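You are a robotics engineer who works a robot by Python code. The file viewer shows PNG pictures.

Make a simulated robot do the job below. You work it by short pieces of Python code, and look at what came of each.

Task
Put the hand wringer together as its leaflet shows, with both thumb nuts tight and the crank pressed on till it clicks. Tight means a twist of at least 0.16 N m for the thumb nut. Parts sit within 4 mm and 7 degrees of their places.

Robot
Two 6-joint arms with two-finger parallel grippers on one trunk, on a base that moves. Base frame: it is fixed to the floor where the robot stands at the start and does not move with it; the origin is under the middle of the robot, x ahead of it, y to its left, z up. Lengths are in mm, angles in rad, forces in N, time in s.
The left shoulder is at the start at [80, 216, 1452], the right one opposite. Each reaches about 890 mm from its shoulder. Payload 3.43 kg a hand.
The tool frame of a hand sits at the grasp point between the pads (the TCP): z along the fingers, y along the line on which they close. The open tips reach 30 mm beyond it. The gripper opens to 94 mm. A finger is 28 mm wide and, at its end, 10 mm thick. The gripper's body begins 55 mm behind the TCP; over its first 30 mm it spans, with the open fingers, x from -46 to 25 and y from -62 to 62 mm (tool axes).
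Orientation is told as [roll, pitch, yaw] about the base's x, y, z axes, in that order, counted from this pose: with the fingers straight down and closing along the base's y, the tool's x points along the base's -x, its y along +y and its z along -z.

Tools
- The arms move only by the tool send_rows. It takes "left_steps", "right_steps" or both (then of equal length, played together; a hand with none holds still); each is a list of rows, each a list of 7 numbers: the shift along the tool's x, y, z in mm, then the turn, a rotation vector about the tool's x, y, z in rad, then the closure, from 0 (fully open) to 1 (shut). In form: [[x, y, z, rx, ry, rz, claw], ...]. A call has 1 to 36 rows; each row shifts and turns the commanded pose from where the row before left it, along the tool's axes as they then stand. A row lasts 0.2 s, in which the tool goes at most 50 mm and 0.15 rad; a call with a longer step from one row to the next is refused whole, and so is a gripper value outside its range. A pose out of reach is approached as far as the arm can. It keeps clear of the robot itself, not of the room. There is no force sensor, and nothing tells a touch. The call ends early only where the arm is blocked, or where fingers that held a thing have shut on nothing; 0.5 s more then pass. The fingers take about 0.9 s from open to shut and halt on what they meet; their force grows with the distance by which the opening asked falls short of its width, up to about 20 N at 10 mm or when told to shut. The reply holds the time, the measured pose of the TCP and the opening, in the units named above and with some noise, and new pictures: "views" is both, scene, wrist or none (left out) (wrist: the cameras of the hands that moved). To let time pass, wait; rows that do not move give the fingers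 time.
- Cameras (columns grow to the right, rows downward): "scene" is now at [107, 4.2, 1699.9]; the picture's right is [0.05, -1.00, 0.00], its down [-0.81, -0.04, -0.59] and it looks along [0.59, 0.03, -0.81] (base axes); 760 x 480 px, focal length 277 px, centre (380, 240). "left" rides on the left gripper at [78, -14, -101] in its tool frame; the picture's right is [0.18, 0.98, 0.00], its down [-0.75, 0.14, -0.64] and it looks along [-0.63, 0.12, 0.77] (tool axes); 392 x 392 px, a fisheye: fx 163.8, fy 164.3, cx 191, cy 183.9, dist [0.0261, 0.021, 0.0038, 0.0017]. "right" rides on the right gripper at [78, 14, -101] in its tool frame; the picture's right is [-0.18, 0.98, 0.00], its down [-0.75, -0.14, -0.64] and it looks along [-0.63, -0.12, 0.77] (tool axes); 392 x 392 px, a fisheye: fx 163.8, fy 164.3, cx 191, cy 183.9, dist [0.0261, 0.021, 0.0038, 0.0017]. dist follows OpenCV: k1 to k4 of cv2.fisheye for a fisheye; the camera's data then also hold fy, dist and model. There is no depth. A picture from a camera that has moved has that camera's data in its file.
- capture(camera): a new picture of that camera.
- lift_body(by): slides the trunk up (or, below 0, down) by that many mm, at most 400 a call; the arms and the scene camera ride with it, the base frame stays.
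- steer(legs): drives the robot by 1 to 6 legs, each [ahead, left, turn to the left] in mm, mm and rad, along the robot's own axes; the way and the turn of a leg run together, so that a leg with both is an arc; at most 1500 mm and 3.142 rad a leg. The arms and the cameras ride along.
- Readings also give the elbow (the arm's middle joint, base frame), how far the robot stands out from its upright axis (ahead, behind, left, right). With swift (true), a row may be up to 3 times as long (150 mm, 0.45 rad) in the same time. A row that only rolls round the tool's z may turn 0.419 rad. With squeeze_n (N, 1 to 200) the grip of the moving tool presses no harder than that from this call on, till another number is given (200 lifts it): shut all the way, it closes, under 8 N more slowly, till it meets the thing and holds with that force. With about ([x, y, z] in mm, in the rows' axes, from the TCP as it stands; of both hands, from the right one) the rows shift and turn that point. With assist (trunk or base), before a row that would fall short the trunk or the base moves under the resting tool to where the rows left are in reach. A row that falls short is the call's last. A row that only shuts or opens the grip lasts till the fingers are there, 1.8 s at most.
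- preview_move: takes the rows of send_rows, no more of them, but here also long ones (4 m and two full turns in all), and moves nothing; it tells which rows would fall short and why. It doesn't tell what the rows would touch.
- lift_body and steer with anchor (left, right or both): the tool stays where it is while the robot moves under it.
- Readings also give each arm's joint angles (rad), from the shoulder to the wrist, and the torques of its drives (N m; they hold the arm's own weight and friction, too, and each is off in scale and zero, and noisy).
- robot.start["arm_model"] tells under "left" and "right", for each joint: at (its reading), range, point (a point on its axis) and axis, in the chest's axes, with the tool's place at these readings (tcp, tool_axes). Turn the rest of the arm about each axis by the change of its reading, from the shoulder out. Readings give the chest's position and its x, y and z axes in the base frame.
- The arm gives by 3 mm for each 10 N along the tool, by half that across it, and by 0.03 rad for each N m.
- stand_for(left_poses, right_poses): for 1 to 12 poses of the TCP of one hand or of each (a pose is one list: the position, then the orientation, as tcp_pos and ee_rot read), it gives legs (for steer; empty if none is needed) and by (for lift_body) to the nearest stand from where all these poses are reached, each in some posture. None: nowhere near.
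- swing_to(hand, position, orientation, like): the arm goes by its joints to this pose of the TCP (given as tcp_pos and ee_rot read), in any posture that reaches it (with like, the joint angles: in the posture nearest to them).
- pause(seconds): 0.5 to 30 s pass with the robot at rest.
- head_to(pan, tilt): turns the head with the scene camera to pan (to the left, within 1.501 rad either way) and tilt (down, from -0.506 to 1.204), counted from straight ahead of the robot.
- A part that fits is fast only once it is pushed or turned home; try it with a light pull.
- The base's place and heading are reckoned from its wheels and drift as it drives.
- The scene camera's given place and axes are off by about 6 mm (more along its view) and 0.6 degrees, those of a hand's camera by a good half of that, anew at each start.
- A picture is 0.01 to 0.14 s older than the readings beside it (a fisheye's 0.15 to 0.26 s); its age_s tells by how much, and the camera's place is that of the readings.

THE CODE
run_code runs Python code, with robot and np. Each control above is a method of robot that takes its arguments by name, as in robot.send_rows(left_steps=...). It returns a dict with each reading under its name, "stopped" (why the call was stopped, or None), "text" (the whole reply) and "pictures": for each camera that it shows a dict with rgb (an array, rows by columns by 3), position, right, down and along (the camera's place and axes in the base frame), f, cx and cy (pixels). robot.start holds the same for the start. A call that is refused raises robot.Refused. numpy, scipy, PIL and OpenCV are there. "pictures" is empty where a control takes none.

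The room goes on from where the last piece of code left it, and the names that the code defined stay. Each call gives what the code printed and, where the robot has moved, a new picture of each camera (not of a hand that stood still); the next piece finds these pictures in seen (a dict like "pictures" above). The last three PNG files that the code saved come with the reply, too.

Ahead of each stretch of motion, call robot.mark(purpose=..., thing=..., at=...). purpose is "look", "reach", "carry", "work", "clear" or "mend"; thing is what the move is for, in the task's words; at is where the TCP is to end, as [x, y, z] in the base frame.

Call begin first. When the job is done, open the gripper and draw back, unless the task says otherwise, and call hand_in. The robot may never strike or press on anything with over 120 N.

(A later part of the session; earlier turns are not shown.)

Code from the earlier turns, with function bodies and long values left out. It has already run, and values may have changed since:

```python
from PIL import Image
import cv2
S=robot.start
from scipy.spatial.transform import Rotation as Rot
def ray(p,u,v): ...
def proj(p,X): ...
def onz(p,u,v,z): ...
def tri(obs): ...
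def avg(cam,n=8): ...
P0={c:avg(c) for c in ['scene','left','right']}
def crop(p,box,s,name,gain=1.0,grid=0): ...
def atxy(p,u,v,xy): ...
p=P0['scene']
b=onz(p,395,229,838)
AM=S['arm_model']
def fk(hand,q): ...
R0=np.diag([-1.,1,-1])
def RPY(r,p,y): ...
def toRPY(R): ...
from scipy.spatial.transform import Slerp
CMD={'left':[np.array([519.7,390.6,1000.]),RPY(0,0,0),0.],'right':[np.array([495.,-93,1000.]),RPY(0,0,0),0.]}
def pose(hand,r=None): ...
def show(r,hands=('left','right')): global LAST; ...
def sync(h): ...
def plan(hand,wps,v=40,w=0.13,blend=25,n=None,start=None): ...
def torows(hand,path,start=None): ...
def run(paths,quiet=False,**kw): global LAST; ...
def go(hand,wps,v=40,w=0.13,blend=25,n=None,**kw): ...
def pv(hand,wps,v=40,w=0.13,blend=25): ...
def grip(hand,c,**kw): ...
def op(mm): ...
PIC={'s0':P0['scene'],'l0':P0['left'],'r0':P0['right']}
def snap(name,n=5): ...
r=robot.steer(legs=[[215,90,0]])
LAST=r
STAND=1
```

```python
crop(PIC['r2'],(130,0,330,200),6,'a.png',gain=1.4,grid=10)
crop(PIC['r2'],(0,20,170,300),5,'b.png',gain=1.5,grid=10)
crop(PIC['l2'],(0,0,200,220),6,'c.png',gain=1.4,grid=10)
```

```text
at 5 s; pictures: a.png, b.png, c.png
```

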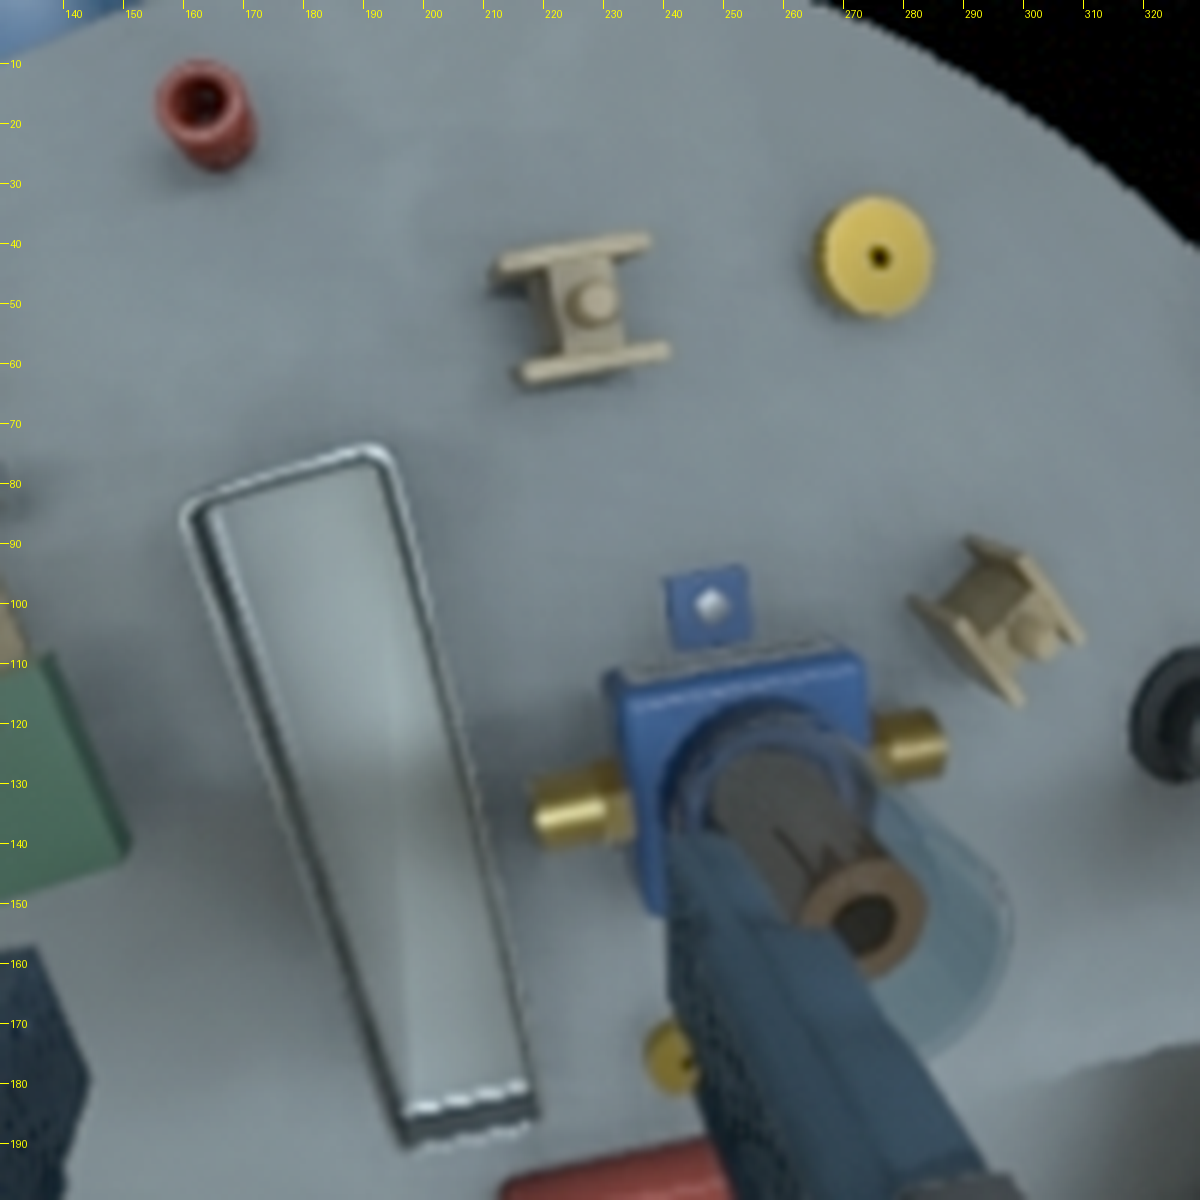

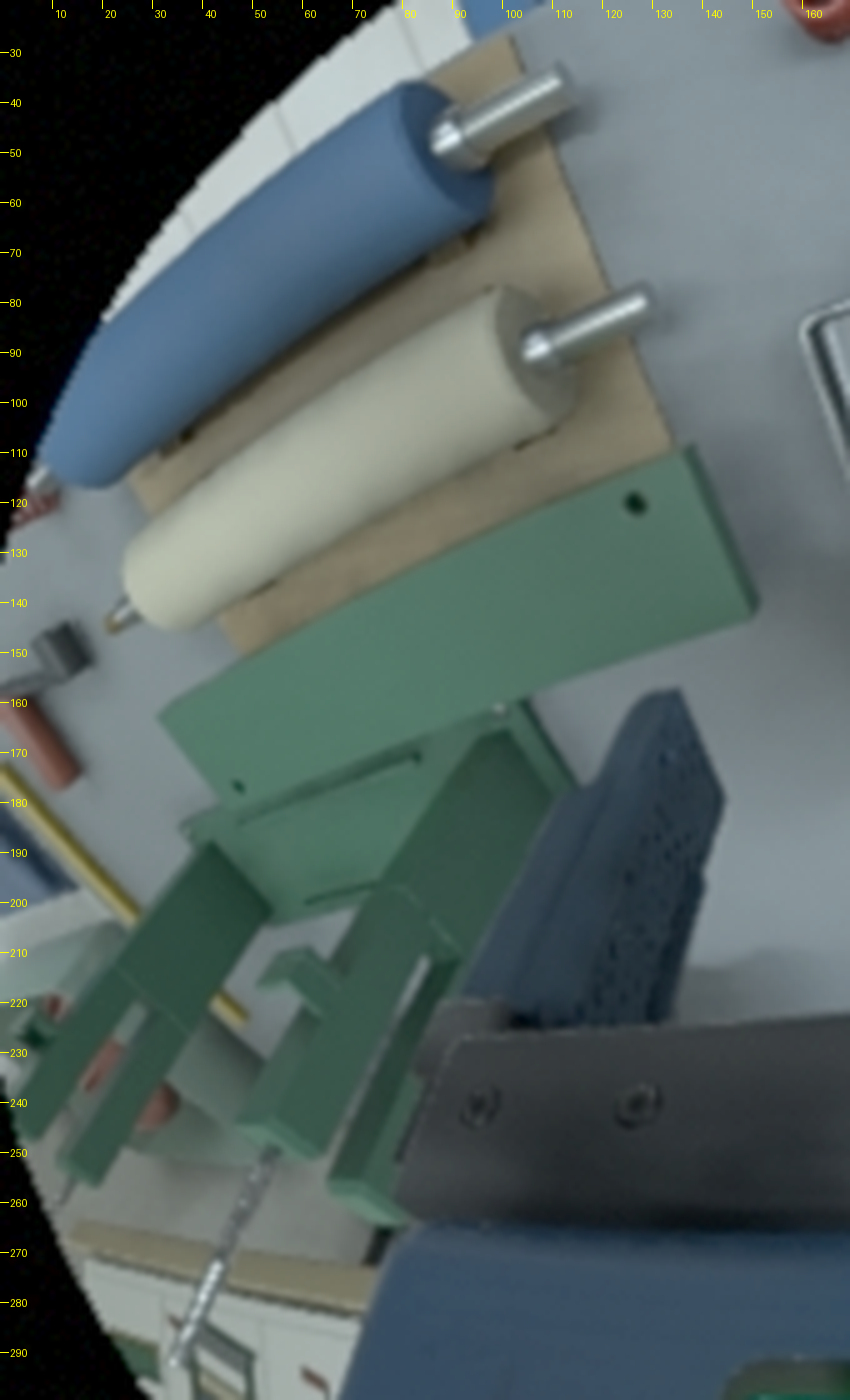

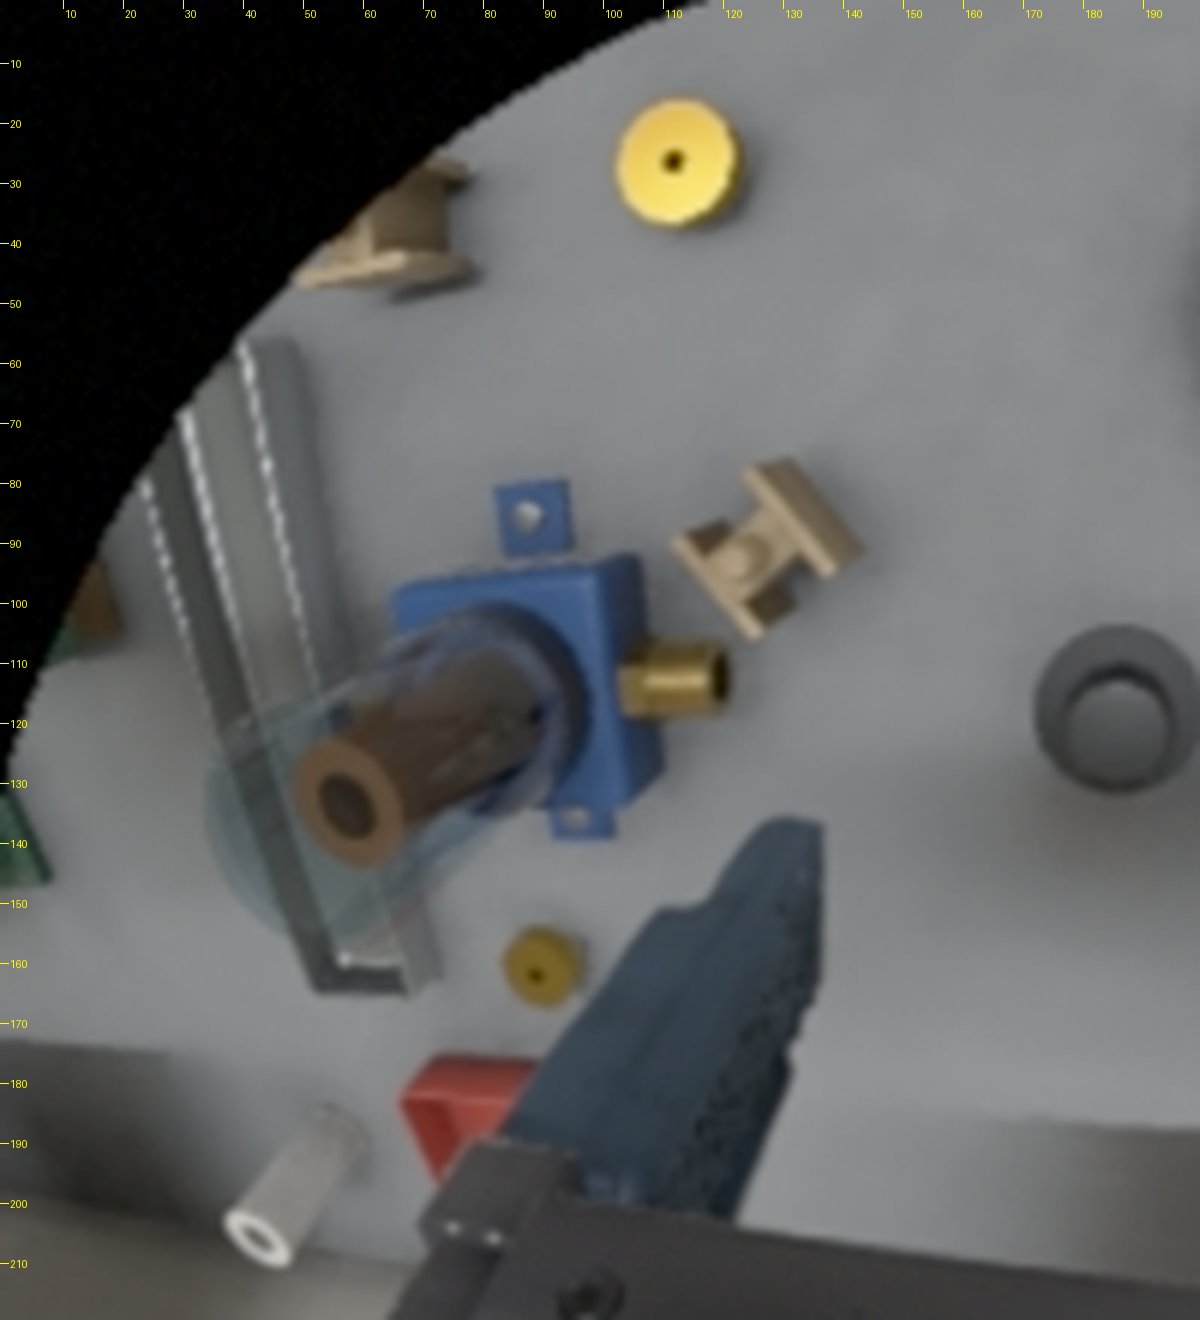

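```python
from scipy.optimize import least_squares
from PIL import ImageDraw
OBS={}
def add(n,**k): OBS.setdefault(n,{}).update(k)
add('nut1',r2=(276.1,42.4),l2=(111.7,26.3),l0=(159.6,154.2),r1=(311,153),r0=(369,147),s0=(294.6,263),s2=(309,320))
add('nut2',l2=(88.8,162),s0=(321.8,211.7),r2=(244.3,176.5))
add('fscrew',r2=(248.2,100.3),l2=(87.5,85.5),l0=(137.8,183.8))
add('ftop',r2=(273.7,153.5),l2=(57.5,133.8),s0=(308.3,217.8),r0=(357.5,213.5),s2=(323,270.5))
add('barL',r2=(126.6,120.1),s0=(361,241.2),l0=(55.2,181.8),r1=(209,209))
add('barR',r2=(47.1,176.9),s1=(427.1,230.1),s2=(459.4,281.9))
add('cart',l2=(42.5,205.8),s0=(358.2,183),s2=(379.5,222.5))
add('spr1',r2=(163,16.3),l0=(76.6,126.3),s0=(334.3,274.3),s2=(355.5,338),r1=(243,137),r0=(336.5,135.5))
add('studL',r2=(34.5,292),s1=(396.7,178.9),s2=(430,232))
add('hub',l2=(224.5,135),r2=(357,127),r1=(353.5,191))
def montage(items,name,h=10,s=8,cols=8,gain=1.3):
    W=(2*h+1)*s;rows=(len(items)+cols-1)//cols
    M=Image.new('RGB',(cols*(W+2),rows*(W+2)))
    for i,(lab,k,(u,v)) in enumerate(items):
        u0,v0=int(round(u))-h,int(round(v))-h
        im=crop(PIC[k],(u0,v0,u0+2*h+1,v0+2*h+1),s,None,gain);d=ImageDraw.Draw(im)
        x,y=(u-u0+.5)*s,(v-v0+.5)*s
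        d.line([(x-4,y),(x+4,y)],fill=(0,255,255));d.line([(x,y-4),(x,y+4)],fill=(0,255,255))
        d.text((2,2),f'{lab} {k} {u:.1f},{v:.1f}',fill=(255,255,0))
        M.paste(im,((i%cols)*(W+2),(i//cols)*(W+2)))
    M.save(name)
def dark(k,uv,r=2.5,sg=1):
    g=cv2.resize(PIC[k]['rgb'].astype(np.float32).mean(2),None,fx=4,fy=4,interpolation=cv2.INTER_CUBIC)*sg
    u,v=uv
    for it in range(6):
        U,V=int((u+.5)*4),int((v+.5)*4);R=int(r*4)+1
        yy,xx=np.mgrid[V-R:V+R+1,U-R:U+R+1];a=g[V-R:V+R+1,U-R:U+R+1]
        xx=(xx+.5)/4-.5;yy=(yy+.5)/4-.5;m=np.hypot(xx-u,yy-v)<r
        w=np.clip((np.median(a[m])+a[m].min())/2-a,0,None)*m
        u,v=(w*xx).sum()/w.sum(),(w*yy).sum()/w.sum()
    return (round(float(u),2),round(float(v),2))
for n in ['nut1','nut2','barL','barR','cart']:
    for k in OBS[n]:
        if (n,k)!=('nut2','r2'): OBS[n][k]=dark(k,OBS[n][k],2 if k[0]=='s' else 2.5)
montage([(n,k,uv) for n in OBS for k,uv in OBS[n].items()],'a.png')
```

```text
at 5 s; pictures: a.png
```

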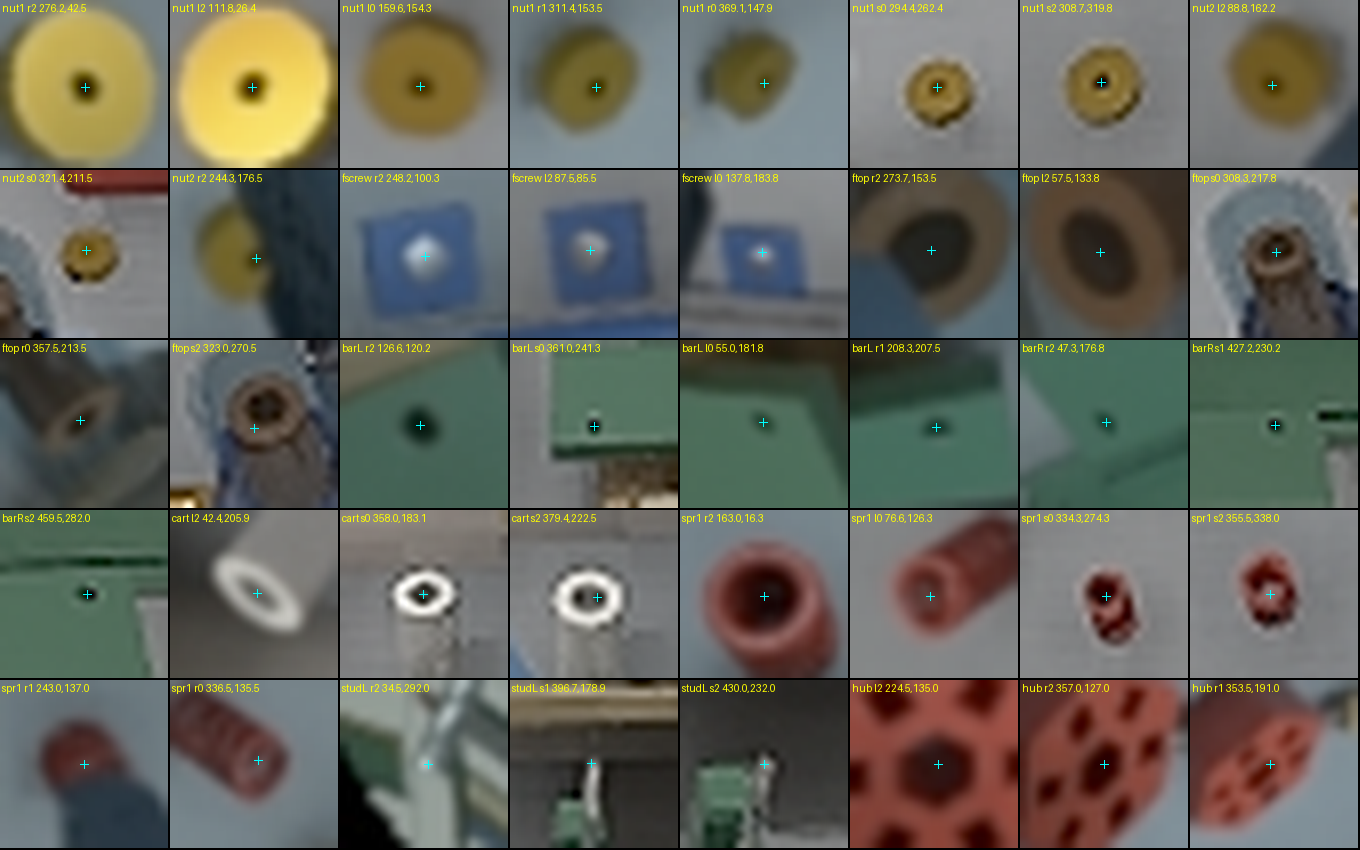

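```python
add('ftop',r2=(273.5,153.6),l2=(57.4,133.8),s0=(308.1,217.6),r0=(357.6,213.4),s2=(324.4,267.9))
add('cart',s2=(378.2,222.5));add('spr1',s0=(334.0,273.7),s2=(355.0,336.2),r0=(336.5,135.9),r2=(162.8,16.0),l0=(76.3,126.4));del OBS['spr1']['r1']
add('hub',l2=(224.6,135.8),r2=(356.7,128.2),r1=(352.3,191.7));add('studL',s1=(397,178.9),s2=(430.2,231.9))
def corr(p,c,st=None,e=None):
    R=np.array([p['right'],p['down'],p['along']]).T
    U,_,Vt=np.linalg.svd(R);R=U@Vt
    o=np.array(p['position'],float)+R@c[:3];R=R@Rot.from_rotvec(c[3:]).as_matrix()
    if e is not None: o=o+e[:3];R=Rot.from_rotvec(e[3:]).as_matrix()@R
    if st is not None:
        Z=Rot.from_rotvec([0,0,st[2]]).as_matrix();o=Z@o+[st[0],st[1],0];R=Z@R
    q=dict(p);q.update(position=o,right=R[:,0],down=R[:,1],along=R[:,2]);return q
CAL={c:np.zeros(6) for c in ['scene','left','right']};STO={0:np.zeros(3)};PE={};PT={};REF=1
def C(k): 
    p=PIC[k];return corr(p,CAL[p['cam']],STO.get(p['stand']),PE.get(k))
EXTRA=[]
def BA(verbose=True):
    names=[n for n in OBS if len(OBS[n])>1];pics=sorted({k for n in names for k in OBS[n]})
    sts=sorted({PIC[k]['stand'] for k in pics}-{REF})
    for n in names:
        if n not in PT: PT[n]=tri([(C(k),*uv) for k,uv in OBS[n].items()])[0]
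    x0=np.concatenate([CAL[c] for c in CAL]+[STO.get(s,np.zeros(3)) for s in sts]+[PE.get(k,np.zeros(6)) for k in pics]+[PT[n] for n in names])
    sg=np.concatenate([[4,4,7,.008,.008,.008],[2.2]*3+[.0045]*3,[2.2]*3+[.0045]*3]+[[5,5,.01]]*len(sts)+[[.3]*3+[.0007]*3]*len(pics))
    idx={k:[i for i,n in enumerate(names) if k in OBS[n]] for k in pics};uvs={k:np.array([OBS[names[i]][k] for i in idx[k]]) for k in pics}
    def un(x):
        cal={c:x[6*i:6*i+6] for i,c in enumerate(CAL)};j=18
        so={s:x[j+3*i:j+3*i+3] for i,s in enumerate(sts)};j+=3*len(sts)
        pe={k:x[j+6*i:j+6*i+6] for i,k in enumerate(pics)};j+=6*len(pics)
        return cal,so,pe,x[j:].reshape(-1,3)
    cache={}
    def res(x):
        cal,so,pe,X=un(x);o=[x[:len(sg)]/sg]
        for k in pics:
            p=PIC[k];st=so.get(p['stand']);key=(k,cal[p['cam']].tobytes(),None if st is None else st.tobytes(),pe[k].tobytes())
            if key not in cache: cache[key]=corr(p,cal[p['cam']],st,pe[k])
            e=((proj(cache[key],X[idx[k]])-uvs[k])/.3).ravel();o.append(np.sign(e)*np.sqrt(8*(np.sqrt(1+e**2/4)-1)))
        for f in EXTRA: o.append(f(cal,dict(zip(names,X))))
        return np.concatenate(o)
    s=least_squares(res,x0,x_scale=np.r_[sg,np.ones(3*len(names))],max_nfev=25)
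    cal,so,pe,X=un(s.x);CAL.update(cal);STO.update(so);PE.update(pe);PT.update(zip(names,X))
    sd=un(np.sqrt(np.diag(np.linalg.pinv(s.jac.T@s.jac))))
    for c in CAL: print(c,CAL[c][:3].round(1),CAL[c][3:].round(4),'sd',sd[0][c][:3].round(1),sd[0][c][3:].round(4))
    print({a:b.round(4) for a,b in STO.items()},'cost',round(2*s.cost,1),'dof',len(s.fun)-len(x0))
    for i,n in enumerate(names):
        e={k:round(float(np.linalg.norm(proj(C(k),PT[n])-uv)),1) for k,uv in OBS[n].items()}
        if verbose is True or n in verbose or max(e.values())>.9: print(n,PT[n].round(1),sd[3][i].round(1),{k:v for k,v in e.items() if v>.5})
np.set_printoptions(suppress=True,linewidth=160)
BA()
```

```text
scene [  1.4   4.  -10.1] [-0.0122 -0.0053  0.0082] sd [3.1 2.9 4.2] [0.0031 0.0036 0.003 ]
left [0.9 1.8 0.9] [-0.0042  0.0013  0.0068] sd [1.7 1.6 1.6] [0.0033 0.0036 0.0029]
right [-0.8 -0.5  0.4] [-0.0052  0.0036 -0.0014] sd [1.7 1.6 1.6] [0.003  0.0028 0.0023]
{0: array([ 2.4195, -1.2229,  0.002 ])} cost 39.3 dof 48
nut1 [603.4 349.7 836.2] [1.7 1.7 2.3] {'r1': 0.6}
nut2 [851.8 292.7 836.8] [2.4 1.9 2.7] {}
fscrew [696.9 302.7 824.1] [1.8 1.8 2.5] {}
ftop [745.1 307.3 924.8] [1.8 1.7 2. ] {}
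barL [684.1 109.6 871.2] [1.8 2.2 2.3] {}
barR [ 746.4 -137.   870.7] [2.2 3.4 2.7] {}
cart [967.  147.2 894.9] [2.9 2.4 2.7] {}
spr1 [554.7 192.6 852.9] [1.8 1.9 2.1] {}
studL [ 781.1  -12.1 1092.2] [2.  2.6 1.9] {}
hub [748.  551.2 849.9] [2.1 2.3 2.9] {}
at 5 s; pictures: none, as the robot has not moved
```

```python
def rect(k,ax,val,ra,rb,s=4,gain=1.4,step=20,name=None,T=None):
    """ax='z': rows=x (desc), cols=y (desc); ax='x': rows=z, cols=y(desc); ax='y': rows=z, cols=x(asc). ra=row range, rb=col range"""
    p=C(k) if isinstance(k,str) else k
    a=ra[1]-(np.arange(int((ra[1]-ra[0])*s))+.5)/s
    b=(np.arange(int((rb[1]-rb[0])*s))+.5)/s; b=rb[0]+b if ax=='y' else rb[1]-b
    B,A=np.meshgrid(b,a);V=np.full_like(A,val)
    X=np.stack({'z':[A,B,V],'x':[V,B,A],'y':[B,V,A]}[ax],-1)
    if T is not None: X=X@T[1].T+T[0]
    uv=proj(p,X).astype(np.float32)
    im=cv2.remap(p['rgb'],uv[...,0],uv[...,1],cv2.INTER_CUBIC)
    im=Image.fromarray((255*(im/255.)**(1/gain)).astype(np.uint8));d=ImageDraw.Draw(im)
    As=np.arange(np.ceil(ra[0]/step)*step,ra[1],step);Bs=np.arange(np.ceil(rb[0]/step)*step,rb[1],step)
    fx=lambda t:(t-rb[0])*s if ax=='y' else (rb[1]-t)*s
    for t in As:
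        d.text((0,(ra[1]-t)*s-5),str(int(t)),fill=(255,255,0))
        for w in Bs: d.ellipse([fx(w)-1,(ra[1]-t)*s-1,fx(w)+1,(ra[1]-t)*s+1],fill=(255,0,255))
    for w in Bs: d.text((fx(w)-8,0),str(int(w)),fill=(255,255,0))
    if name: im.save(name)
    return im
def hcat(ims,name):
    M=Image.new('RGB',(sum(i.width for i in ims),max(i.height for i in ims)));x=0
    for i in ims: M.paste(i,(x,0));x+=i.width
    M.save(name)
def vcat(ims,name):
    M=Image.new('RGB',(max(i.width for i in ims),sum(i.height for i in ims)));x=0
    for i in ims: M.paste(i,(0,x));x+=i.height
    M.save(name)
def T3(**k): return tri([(C(a),*b) for a,b in k.items()])
print('far R top',T3(r2=(196.5,190.8),l2=(51.5,165.2)),'far L top',T3(r2=(219.3,186),l2=(68,165.4)),'near L top',T3(r2=(193.5,74),l2=(39.3,56.5)))
hcat([rect('r2','z',845,(620,900),(140,360)),rect('s0','z',845,(620,900),(140,270))],'a.png')
vcat([rect('s2','z',828,(740,900),(-300,30)),rect('r2','z',828,(740,900),(-300,30))],'b.png')
print('bowl',T3(r2=(298.3,154),l2=(60,156)))
```

```text
far R top (array([867.9, 187.5, 844.6]), [1.4, 1.4]) far L top (array([864. , 237.1, 842.4]), [0.8, 0.8]) near L top (array([642.3, 217.9, 844.1]), [0.1, 0.1])
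bowl (array([747.1, 333.5, 951.3]), [12.3, 12.3])
at 5 s; pictures: a.png, b.png
```

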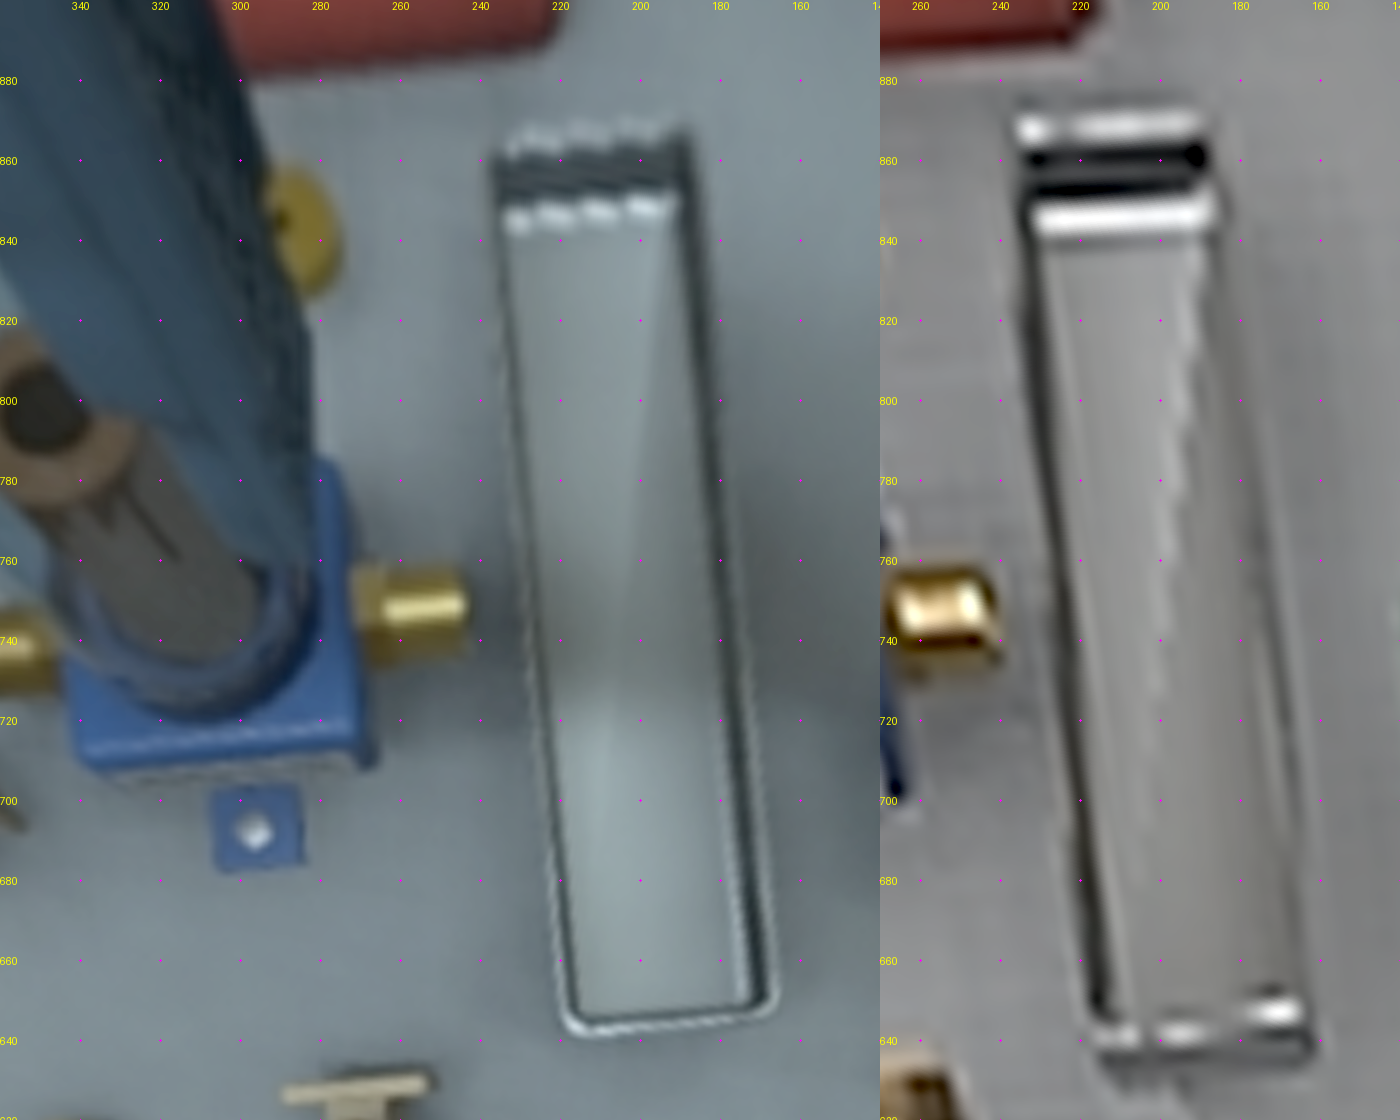

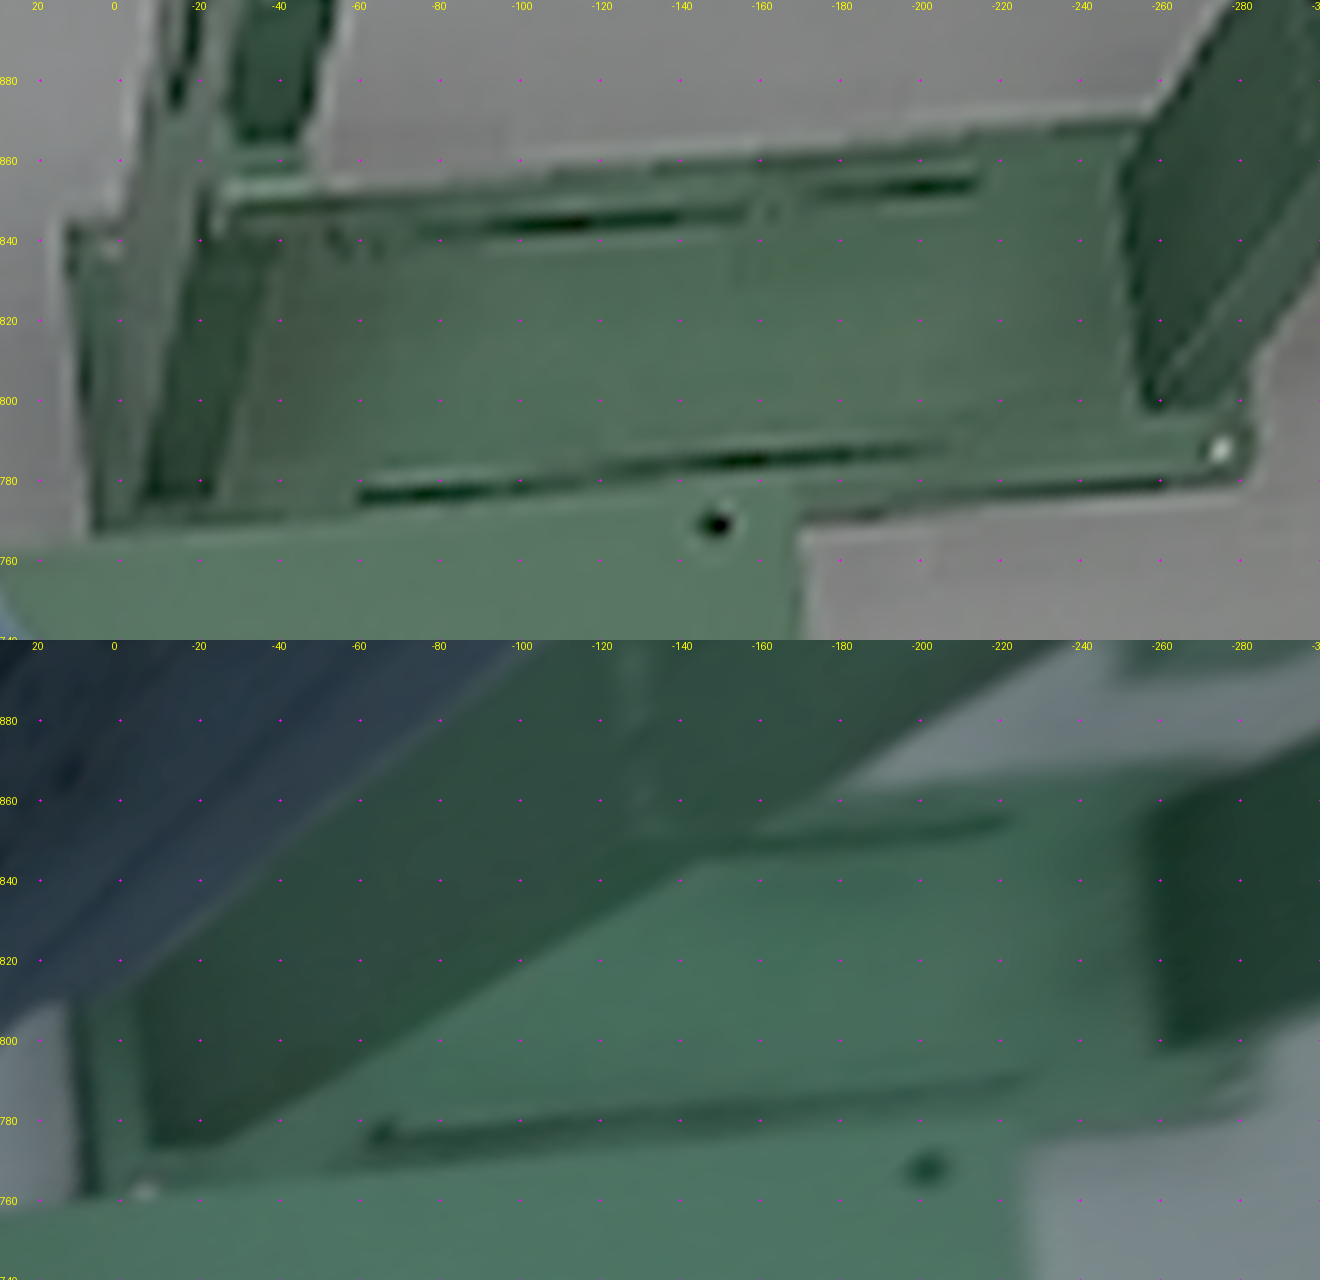

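```python
def toolcam(k):
    p=C(k);h=p['cam'];raw=PIC[k];t,R=pose(h,p['rd'])
    q=dict(p);q.update(position=R.T@(p['position']-t),right=R.T@p['right'],down=R.T@p['down'],along=R.T@p['along']);return q
def onp(p,u,v,ax,val):
    o,d=ray(p,u,v);return (o+d*(val-o[ax])/d[ax]).round(1)
q=toolcam('r2');print(q['position'])
for uv in [(65,322),(324,325),(80,265),(300,255),(310,243),(78,257)]: print(uv,onp(q,*uv,0,25),onp(q,*uv,0,35))
crop(PIC['r2'],(50,120,340,392),4,'a.png',gain=1.8,grid=10)
YW=0.087
pv('right',[([778,204.5,905],RPY(0,0,YW),op(70)),([778,204.5,858],)])
pv('right',[([778,204.5,905],RPY(0,-.12,YW),op(70)),([775,204.5,858],)])
```

```text
[ 76.77495284  13.43190548 -98.53412383]
(65, 322) [  25.   -41.4 -102.2] [  35.   -30.8 -101.5]
(324, 325) [  25.    40.5 -102.9] [  35.    35.3 -102.1]
(80, 265) [ 25.  -43.3 -78.8] [ 35.  -32.4 -82.6]
(300, 255) [ 25.   40.6 -80.3] [ 35.   35.4 -83.9]
(310, 243) [ 25.   46.1 -77. ] [ 35.   39.8 -81.2]
(78, 257) [ 25.  -46.4 -75.1] [ 35.  -34.9 -79.7]
right hand would fall short: row 5, 6 (row 5: the arm is stretched; short by 15.0 mm and 0.0 rad; the last pose is in reach with the trunk moved by -150.0 mm; with assist the robot looks for a place from which the rows are in reach)
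every row is in reach
at 5 s; pictures: scene, a.png
```

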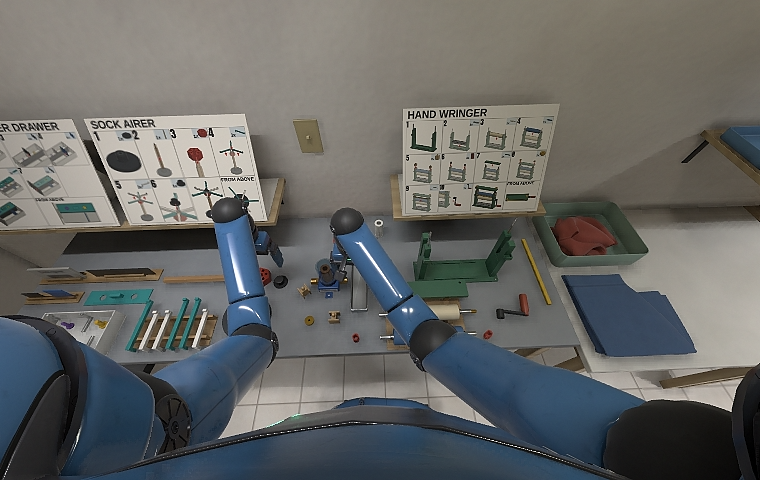

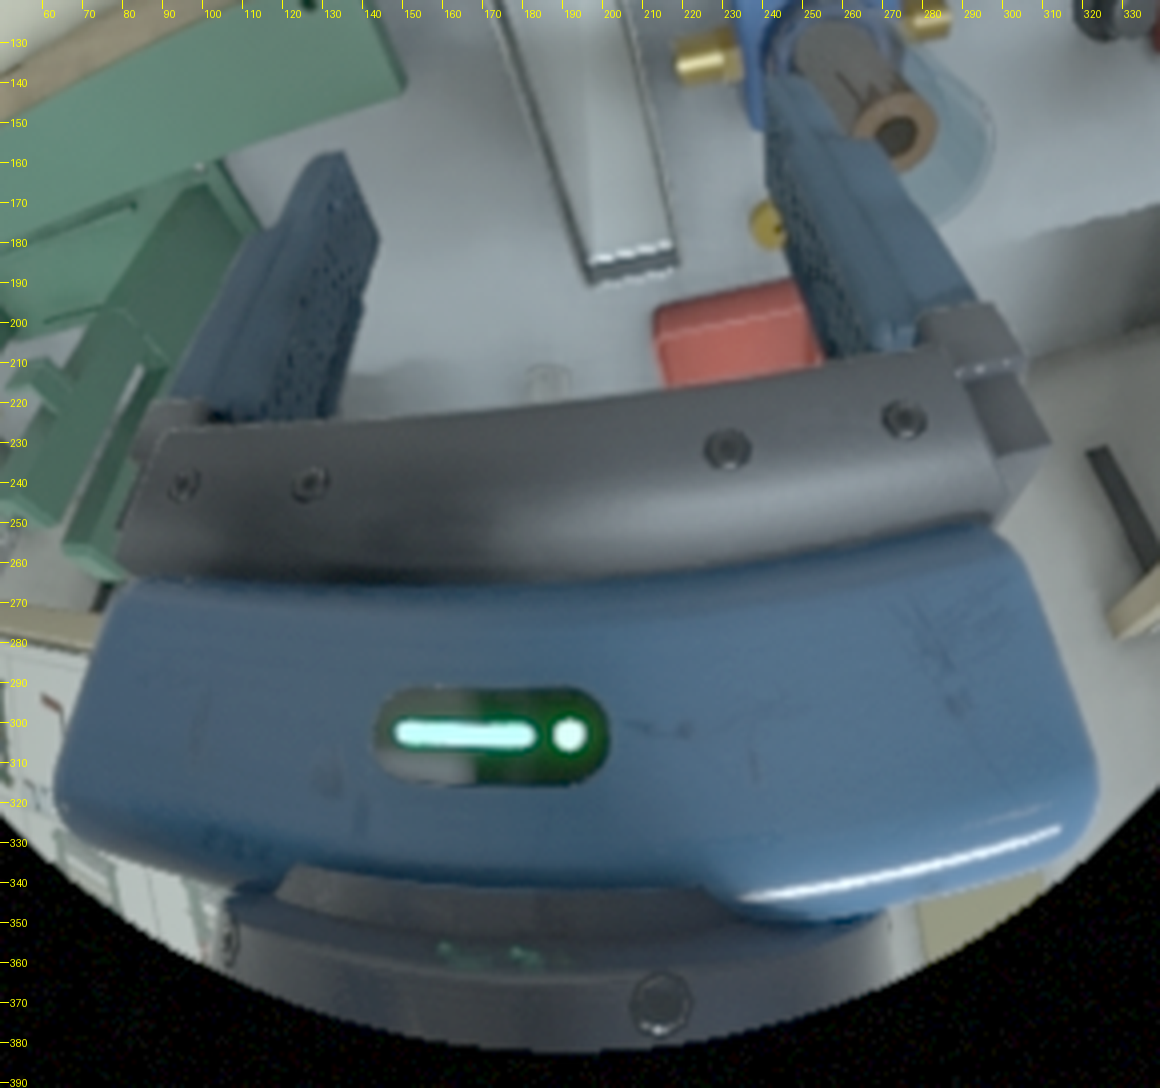

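```python
def camR(p):
    U,_,Vt=np.linalg.svd(np.array([p['right'],p['down'],p['along']]).T);return U@Vt
MT={}
for h in ['left','right']:
    p=S['pictures'][h];t,R=pose(h,S);MT[h]=(R.T@(p['position']-t),R.T@camR(p));print(MT[h])
    p=PIC[h[0]+'0'];print(R.T@(p['position']-t))
print([robot.capture(camera='right')['pictures']['right']['position'] for i in range(4)])
def tcpof(p):
    h=p['cam'];R=camR(p)@MT[h][1].T;return p['position']-R@MT[h][0],R
print(tcpof(PIC['r2'])[0])
CMD['right'][0],CMD['right'][1]=tcpof(PIC['r2'])
robot.mark(purpose='reach',thing='drip tray',at=[776,204,858])
r=go('right',[([770,202,960],RPY(0,-.12,YW),op(70)),([774,204,895],)])
snap('r3');snap('s3');print(tcpof(PIC['r3'])[0])
crop(PIC['r3'],(0,0,392,300),3.5,'a.png',gain=1.4,grid=10)
```

```text
(array([  79.08472083,  -13.78086547, -101.66540552]), array([[ 0.18620706, -0.75437283, -0.62948278],
       [ 0.98250719,  0.14130025,  0.12130071],
       [-0.00255989, -0.6410584 ,  0.76748783]]))
[  79.08472083  -13.78086547 -101.66540552]
(array([  77.61112231,   12.4235653 , -101.26528882]), array([[-0.1829041 , -0.75465869, -0.63010821],
       [ 0.98312904, -0.13919923, -0.11866284],
       [ 0.00183936, -0.64118159,  0.76738698]]))
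[  77.61112231   12.4235653  -101.26528882]
[array([ 630.8,  216.2, 1102.4]), array([ 630.8,  216.2, 1102.4]), array([ 630.8,  216.2, 1102.4]), array([ 630.8,  216.2, 1102.4])]
[ 708.6524002   204.8008481  1001.19944111]
t 6.0 stopped None chest [212.8, 93.2, 1451.8]
right [776.2, 201.2, 897.2] [-0.004, -0.119, 0.09] open 69.8 | cmd [774. 204. 895.] [ 0.    -0.12   0.087]
   q [-0.607, 0.658, 0.0, 0.75, -0.065, -1.307, 0.541] tq [1.15, 19.54, -2.01, 6.8, 0.0, 0.13, -0.03]
[775.48020074 203.32435809 895.91273676]
at 6 s; pictures: scene, right, a.png
```

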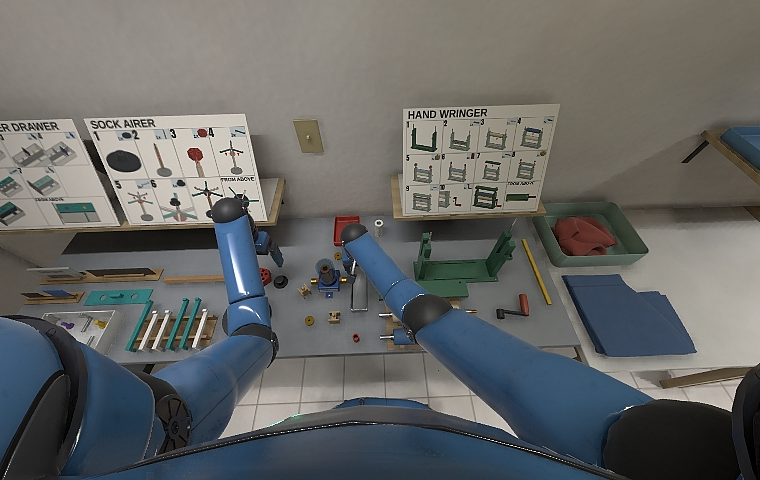

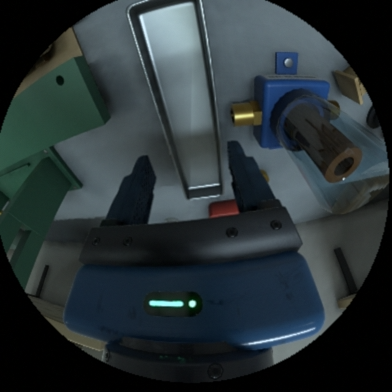

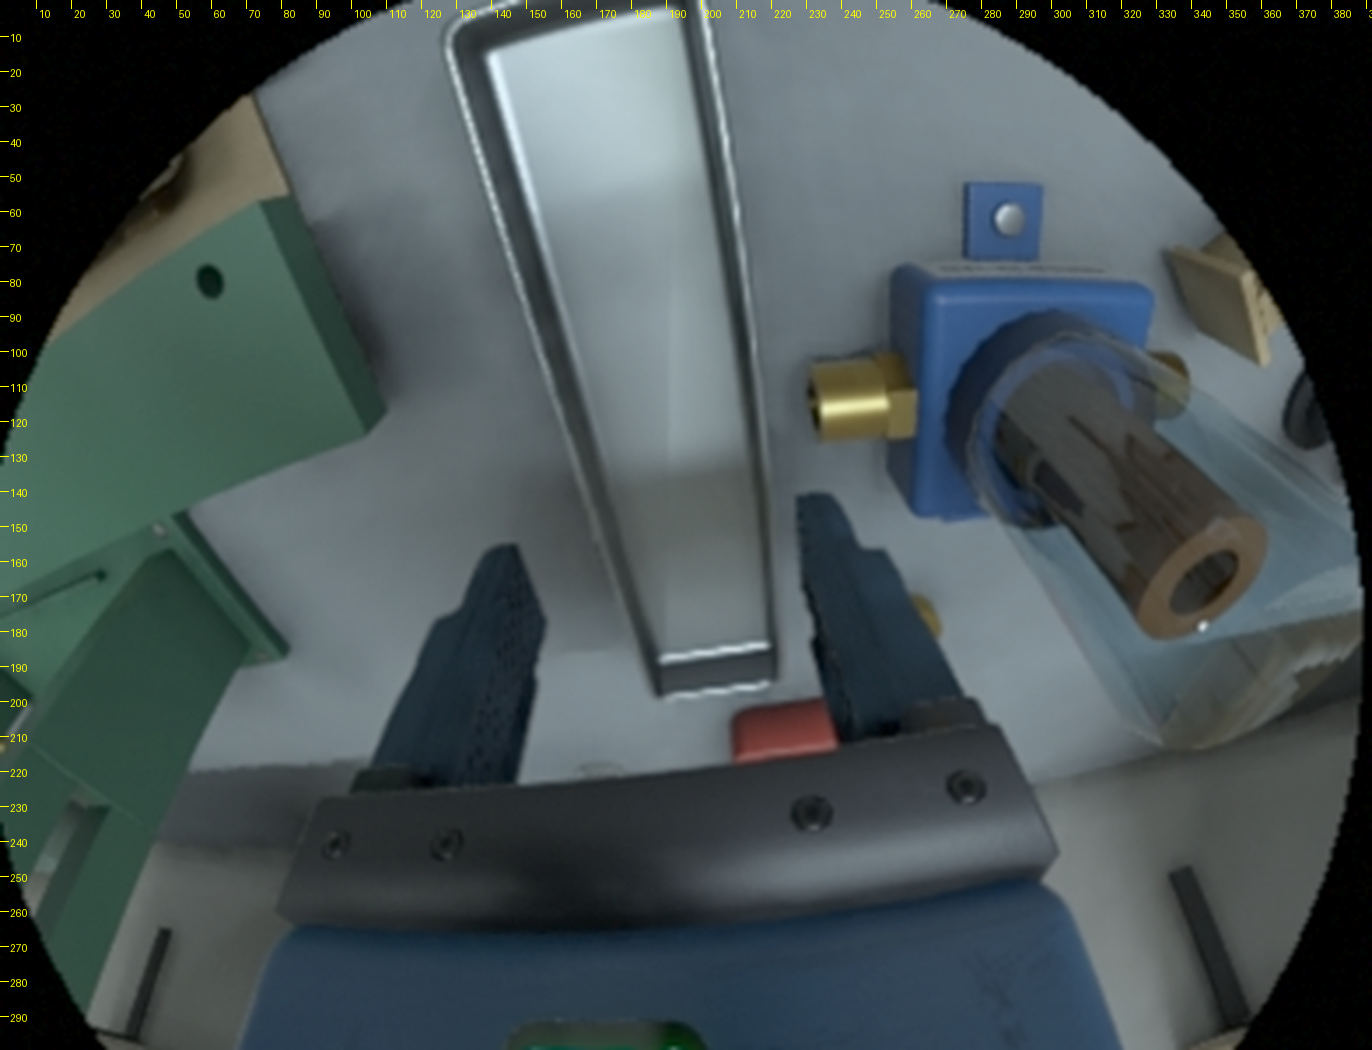

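```python
MT['right']=(np.array([78,14,-101.]),MT['right'][1]);MT['left']=(np.array([78,-14,-101.]),MT['left'][1])
def fkw(h,rd):
    t,R,_=fk(h,rd[h+'_joint angles']);A=np.array(rd['chest axes']).T;return A@t+rd['chest position'],A@R
for k in ['r0','r1','r2','r3','l0','l2']:
    p=PIC[k];h=p['cam'];t,R=tcpof(p)
    print(k,'cam',t.round(1),toRPY(R).round(4),'read',p['rd'][h+'_tcp_pos'],p['rd'][h+'_ee_rot'],'fk',fkw(h,p['rd'])[0].round(1))
add('barL',r3=(59.4,80.1));add('fscrew',r3=(288,62.2));add('ftop',r3=(343.4,164.3))
add('scrFL',r3=(45,150.8),r2=(99.4,161.3))
add('baseBL',r3=(79,187.8),s1=(389.6,216.3),s2=(413.6,261.2))
BA()
print(T3(r3=(186.3,199.5),l2=(51.5,165.2),r2=(196.5,190.8)),T3(r3=(221.3,194.5),r2=(219.3,186),l2=(68,165.4)),T3(r3=(125.5,6),r2=(158.6,83)))
hcat([rect('r2','z',844,(620,900),(140,270)),rect('r3','z',844,(620,900),(140,270))],'a.png')
def toolcam(k):
    p=C(k);t,R=tcpof(PIC[k]);p=corr(PIC[k],CAL[p['cam']])
    q=dict(p);q.update(position=R.T@(p['position']-t),right=R.T@p['right'],down=R.T@p['down'],along=R.T@p['along']);return q
q=toolcam('r3');print(q['position'])
print(onp(q,227,141,1,35),onp(q,146.8,155.3,1,-35),onp(q,155.5,177,1,-35))
print(onp(q,227,141,2,30),onp(q,146.8,155.3,2,30),onp(q,155.5,177,2,30))
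```

```text
r0 cam [495.1 -93.7 999.8] [ 0.001 -0.001 -0.001] read [494.7, -92.1, 999.5] [0.001, -0.001, -0.001] fk [495.5 -93.  999.4]
r1 cam [ 497.8  107.9 1001.3] [-0.0005 -0.0013 -0.0026] read [496.8, 107.1, 1000.4] [-0.001, 0.001, -0.001] fk [ 497.6  107.8 1001. ]
r2 cam [ 709.1  203.2 1001.5] [ 0.0025 -0.0012  0.0099] read [707.5, 202.7, 1003.2] [-0.001, 0.0, 0.009] fk [ 708.3  203.5 1002.3]
r3 cam [776.  201.8 896.2] [-0.0008 -0.1206  0.0884] read [776.2, 201.2, 897.2] [-0.004, -0.119, 0.09] fk [774.2 203.  896.3]
l0 cam [ 518.6  390.8 1000.3] [-0.001 -0.001 -0.001] read [519.7, 390.6, 999.6] [-0.001, -0.001, -0.001] fk [520.7 391.4 999.7]
l2 cam [ 728.4  487.1 1000.7] [-0.0017 -0.0016  0.0087] read [728.4, 487.5, 999.7] [0.001, -0.001, 0.009] fk [ 728.6  488.2 1000.4]
scene [  1.5   2.  -15.6] [-0.0131 -0.0043  0.0083] sd [3.1 2.8 3.7] [0.0029 0.0034 0.003 ]
left [2.1 2.4 1.3] [-0.0056  0.0033  0.007 ] sd [1.7 1.6 1.6] [0.0032 0.0035 0.0029]
right [-1.   0.3  0.1] [-0.0051  0.0021 -0.0018] sd [1.6 1.6 1.5] [0.0023 0.0022 0.0023]
{0: array([ 0.8281, -2.4271,  0.0023])} cost 63.6 dof 58
nut1 [603.8 350.5 834. ] [1.6 1.7 2. ] {}
nut2 [854.8 293.  834.1] [2.  1.8 2.3] {}
fscrew [698.7 303.6 822.4] [1.6 1.7 2. ] {'l0': 0.8, 'r3': 0.6}
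ftop [746.8 307.9 922.9] [1.5 1.6 1.7] {}
barL [685.8 108.  868.6] [1.7 1.9 1.9] {}
barR [ 747.3 -140.1  869.8] [2.2 2.9 2.5] {}
cart [971.  146.3 892.6] [2.4 2.2 2.4] {}
spr1 [554.5 192.2 851.3] [1.7 1.7 1.9] {}
studL [ 782.4  -13.9 1092.9] [1.9 2.3 1.7] {}
hub [749.8 554.  847.6] [1.8 2.1 2.5] {}
scrFL [762.5  -6.5 829.2] [2.  3.3 2.9] {}
baseBL [844.5   7.1 828.3] [2.2 2.6 2.4] {}
(array([871.7, 186.2, 841.9]), [1.1, 0.8, 1.7]) (array([867.5, 236.7, 840.4]), [1.4, 1.4, 0.3]) (array([646.1, 163.7, 838.1]), [0.3, 0.3])
[  77.93650829   12.96282421 -101.10769955]
[ 5.7 35.  42.7] [ 19.2 -35.   13.9] [ -4.4 -35.   14.7]
[12.1 33.1 30. ] [ 11.  -41.7  30. ] [-15.3 -41.4  30. ]
at 6 s; pictures: a.png
```

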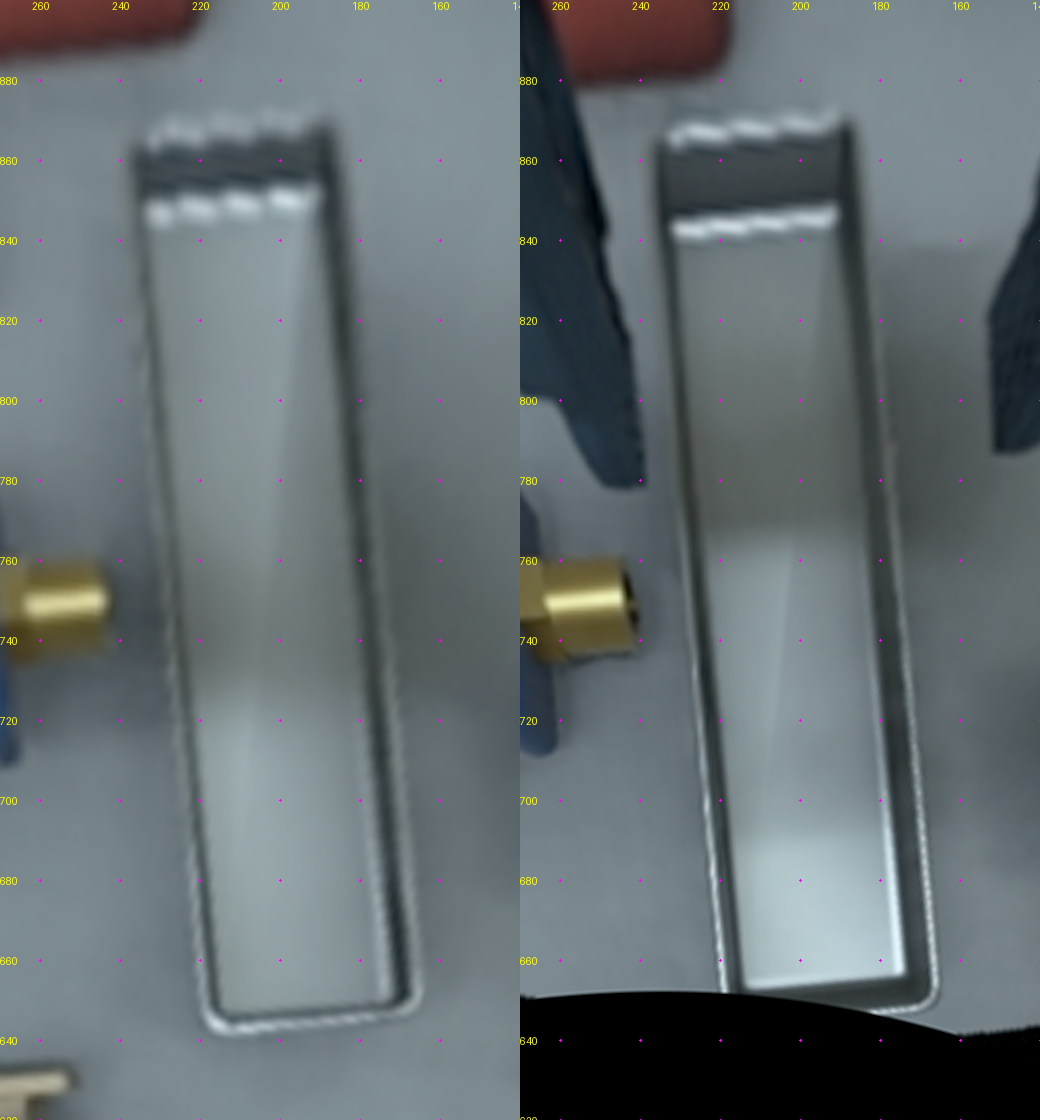

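```python
ims=[crop(PIC['r2'],(90,135,160,230),7,None,2.2,10),crop(PIC['r2'],(230,125,300,220),7,None,2.2,10),crop(PIC['r3'],(100,135,170,230),7,None,2.2,10)]
hcat(ims,'a.png')
ims=[crop(PIC['l2'],(80,120,150,215),7,None,2.2,10),crop(PIC['l2'],(225,140,295,235),7,None,2.2,10),crop(PIC['r3'],(215,125,285,220),7,None,2.2,10)]
hcat(ims,'b.png')
montage([('a','r2',u) for u in [(95.2,240.6),(127,240.4),(231.5,231.8),(275.7,224.4)]]+[('a','l2',u) for u in [(97.7,216),(141.5,223.7),(249,233.6),(281.5,234.2)]],'c.png',s=14,cols=4,gain=2.2)
```

```text
at 6 s; pictures: a.png, b.png, c.png
```

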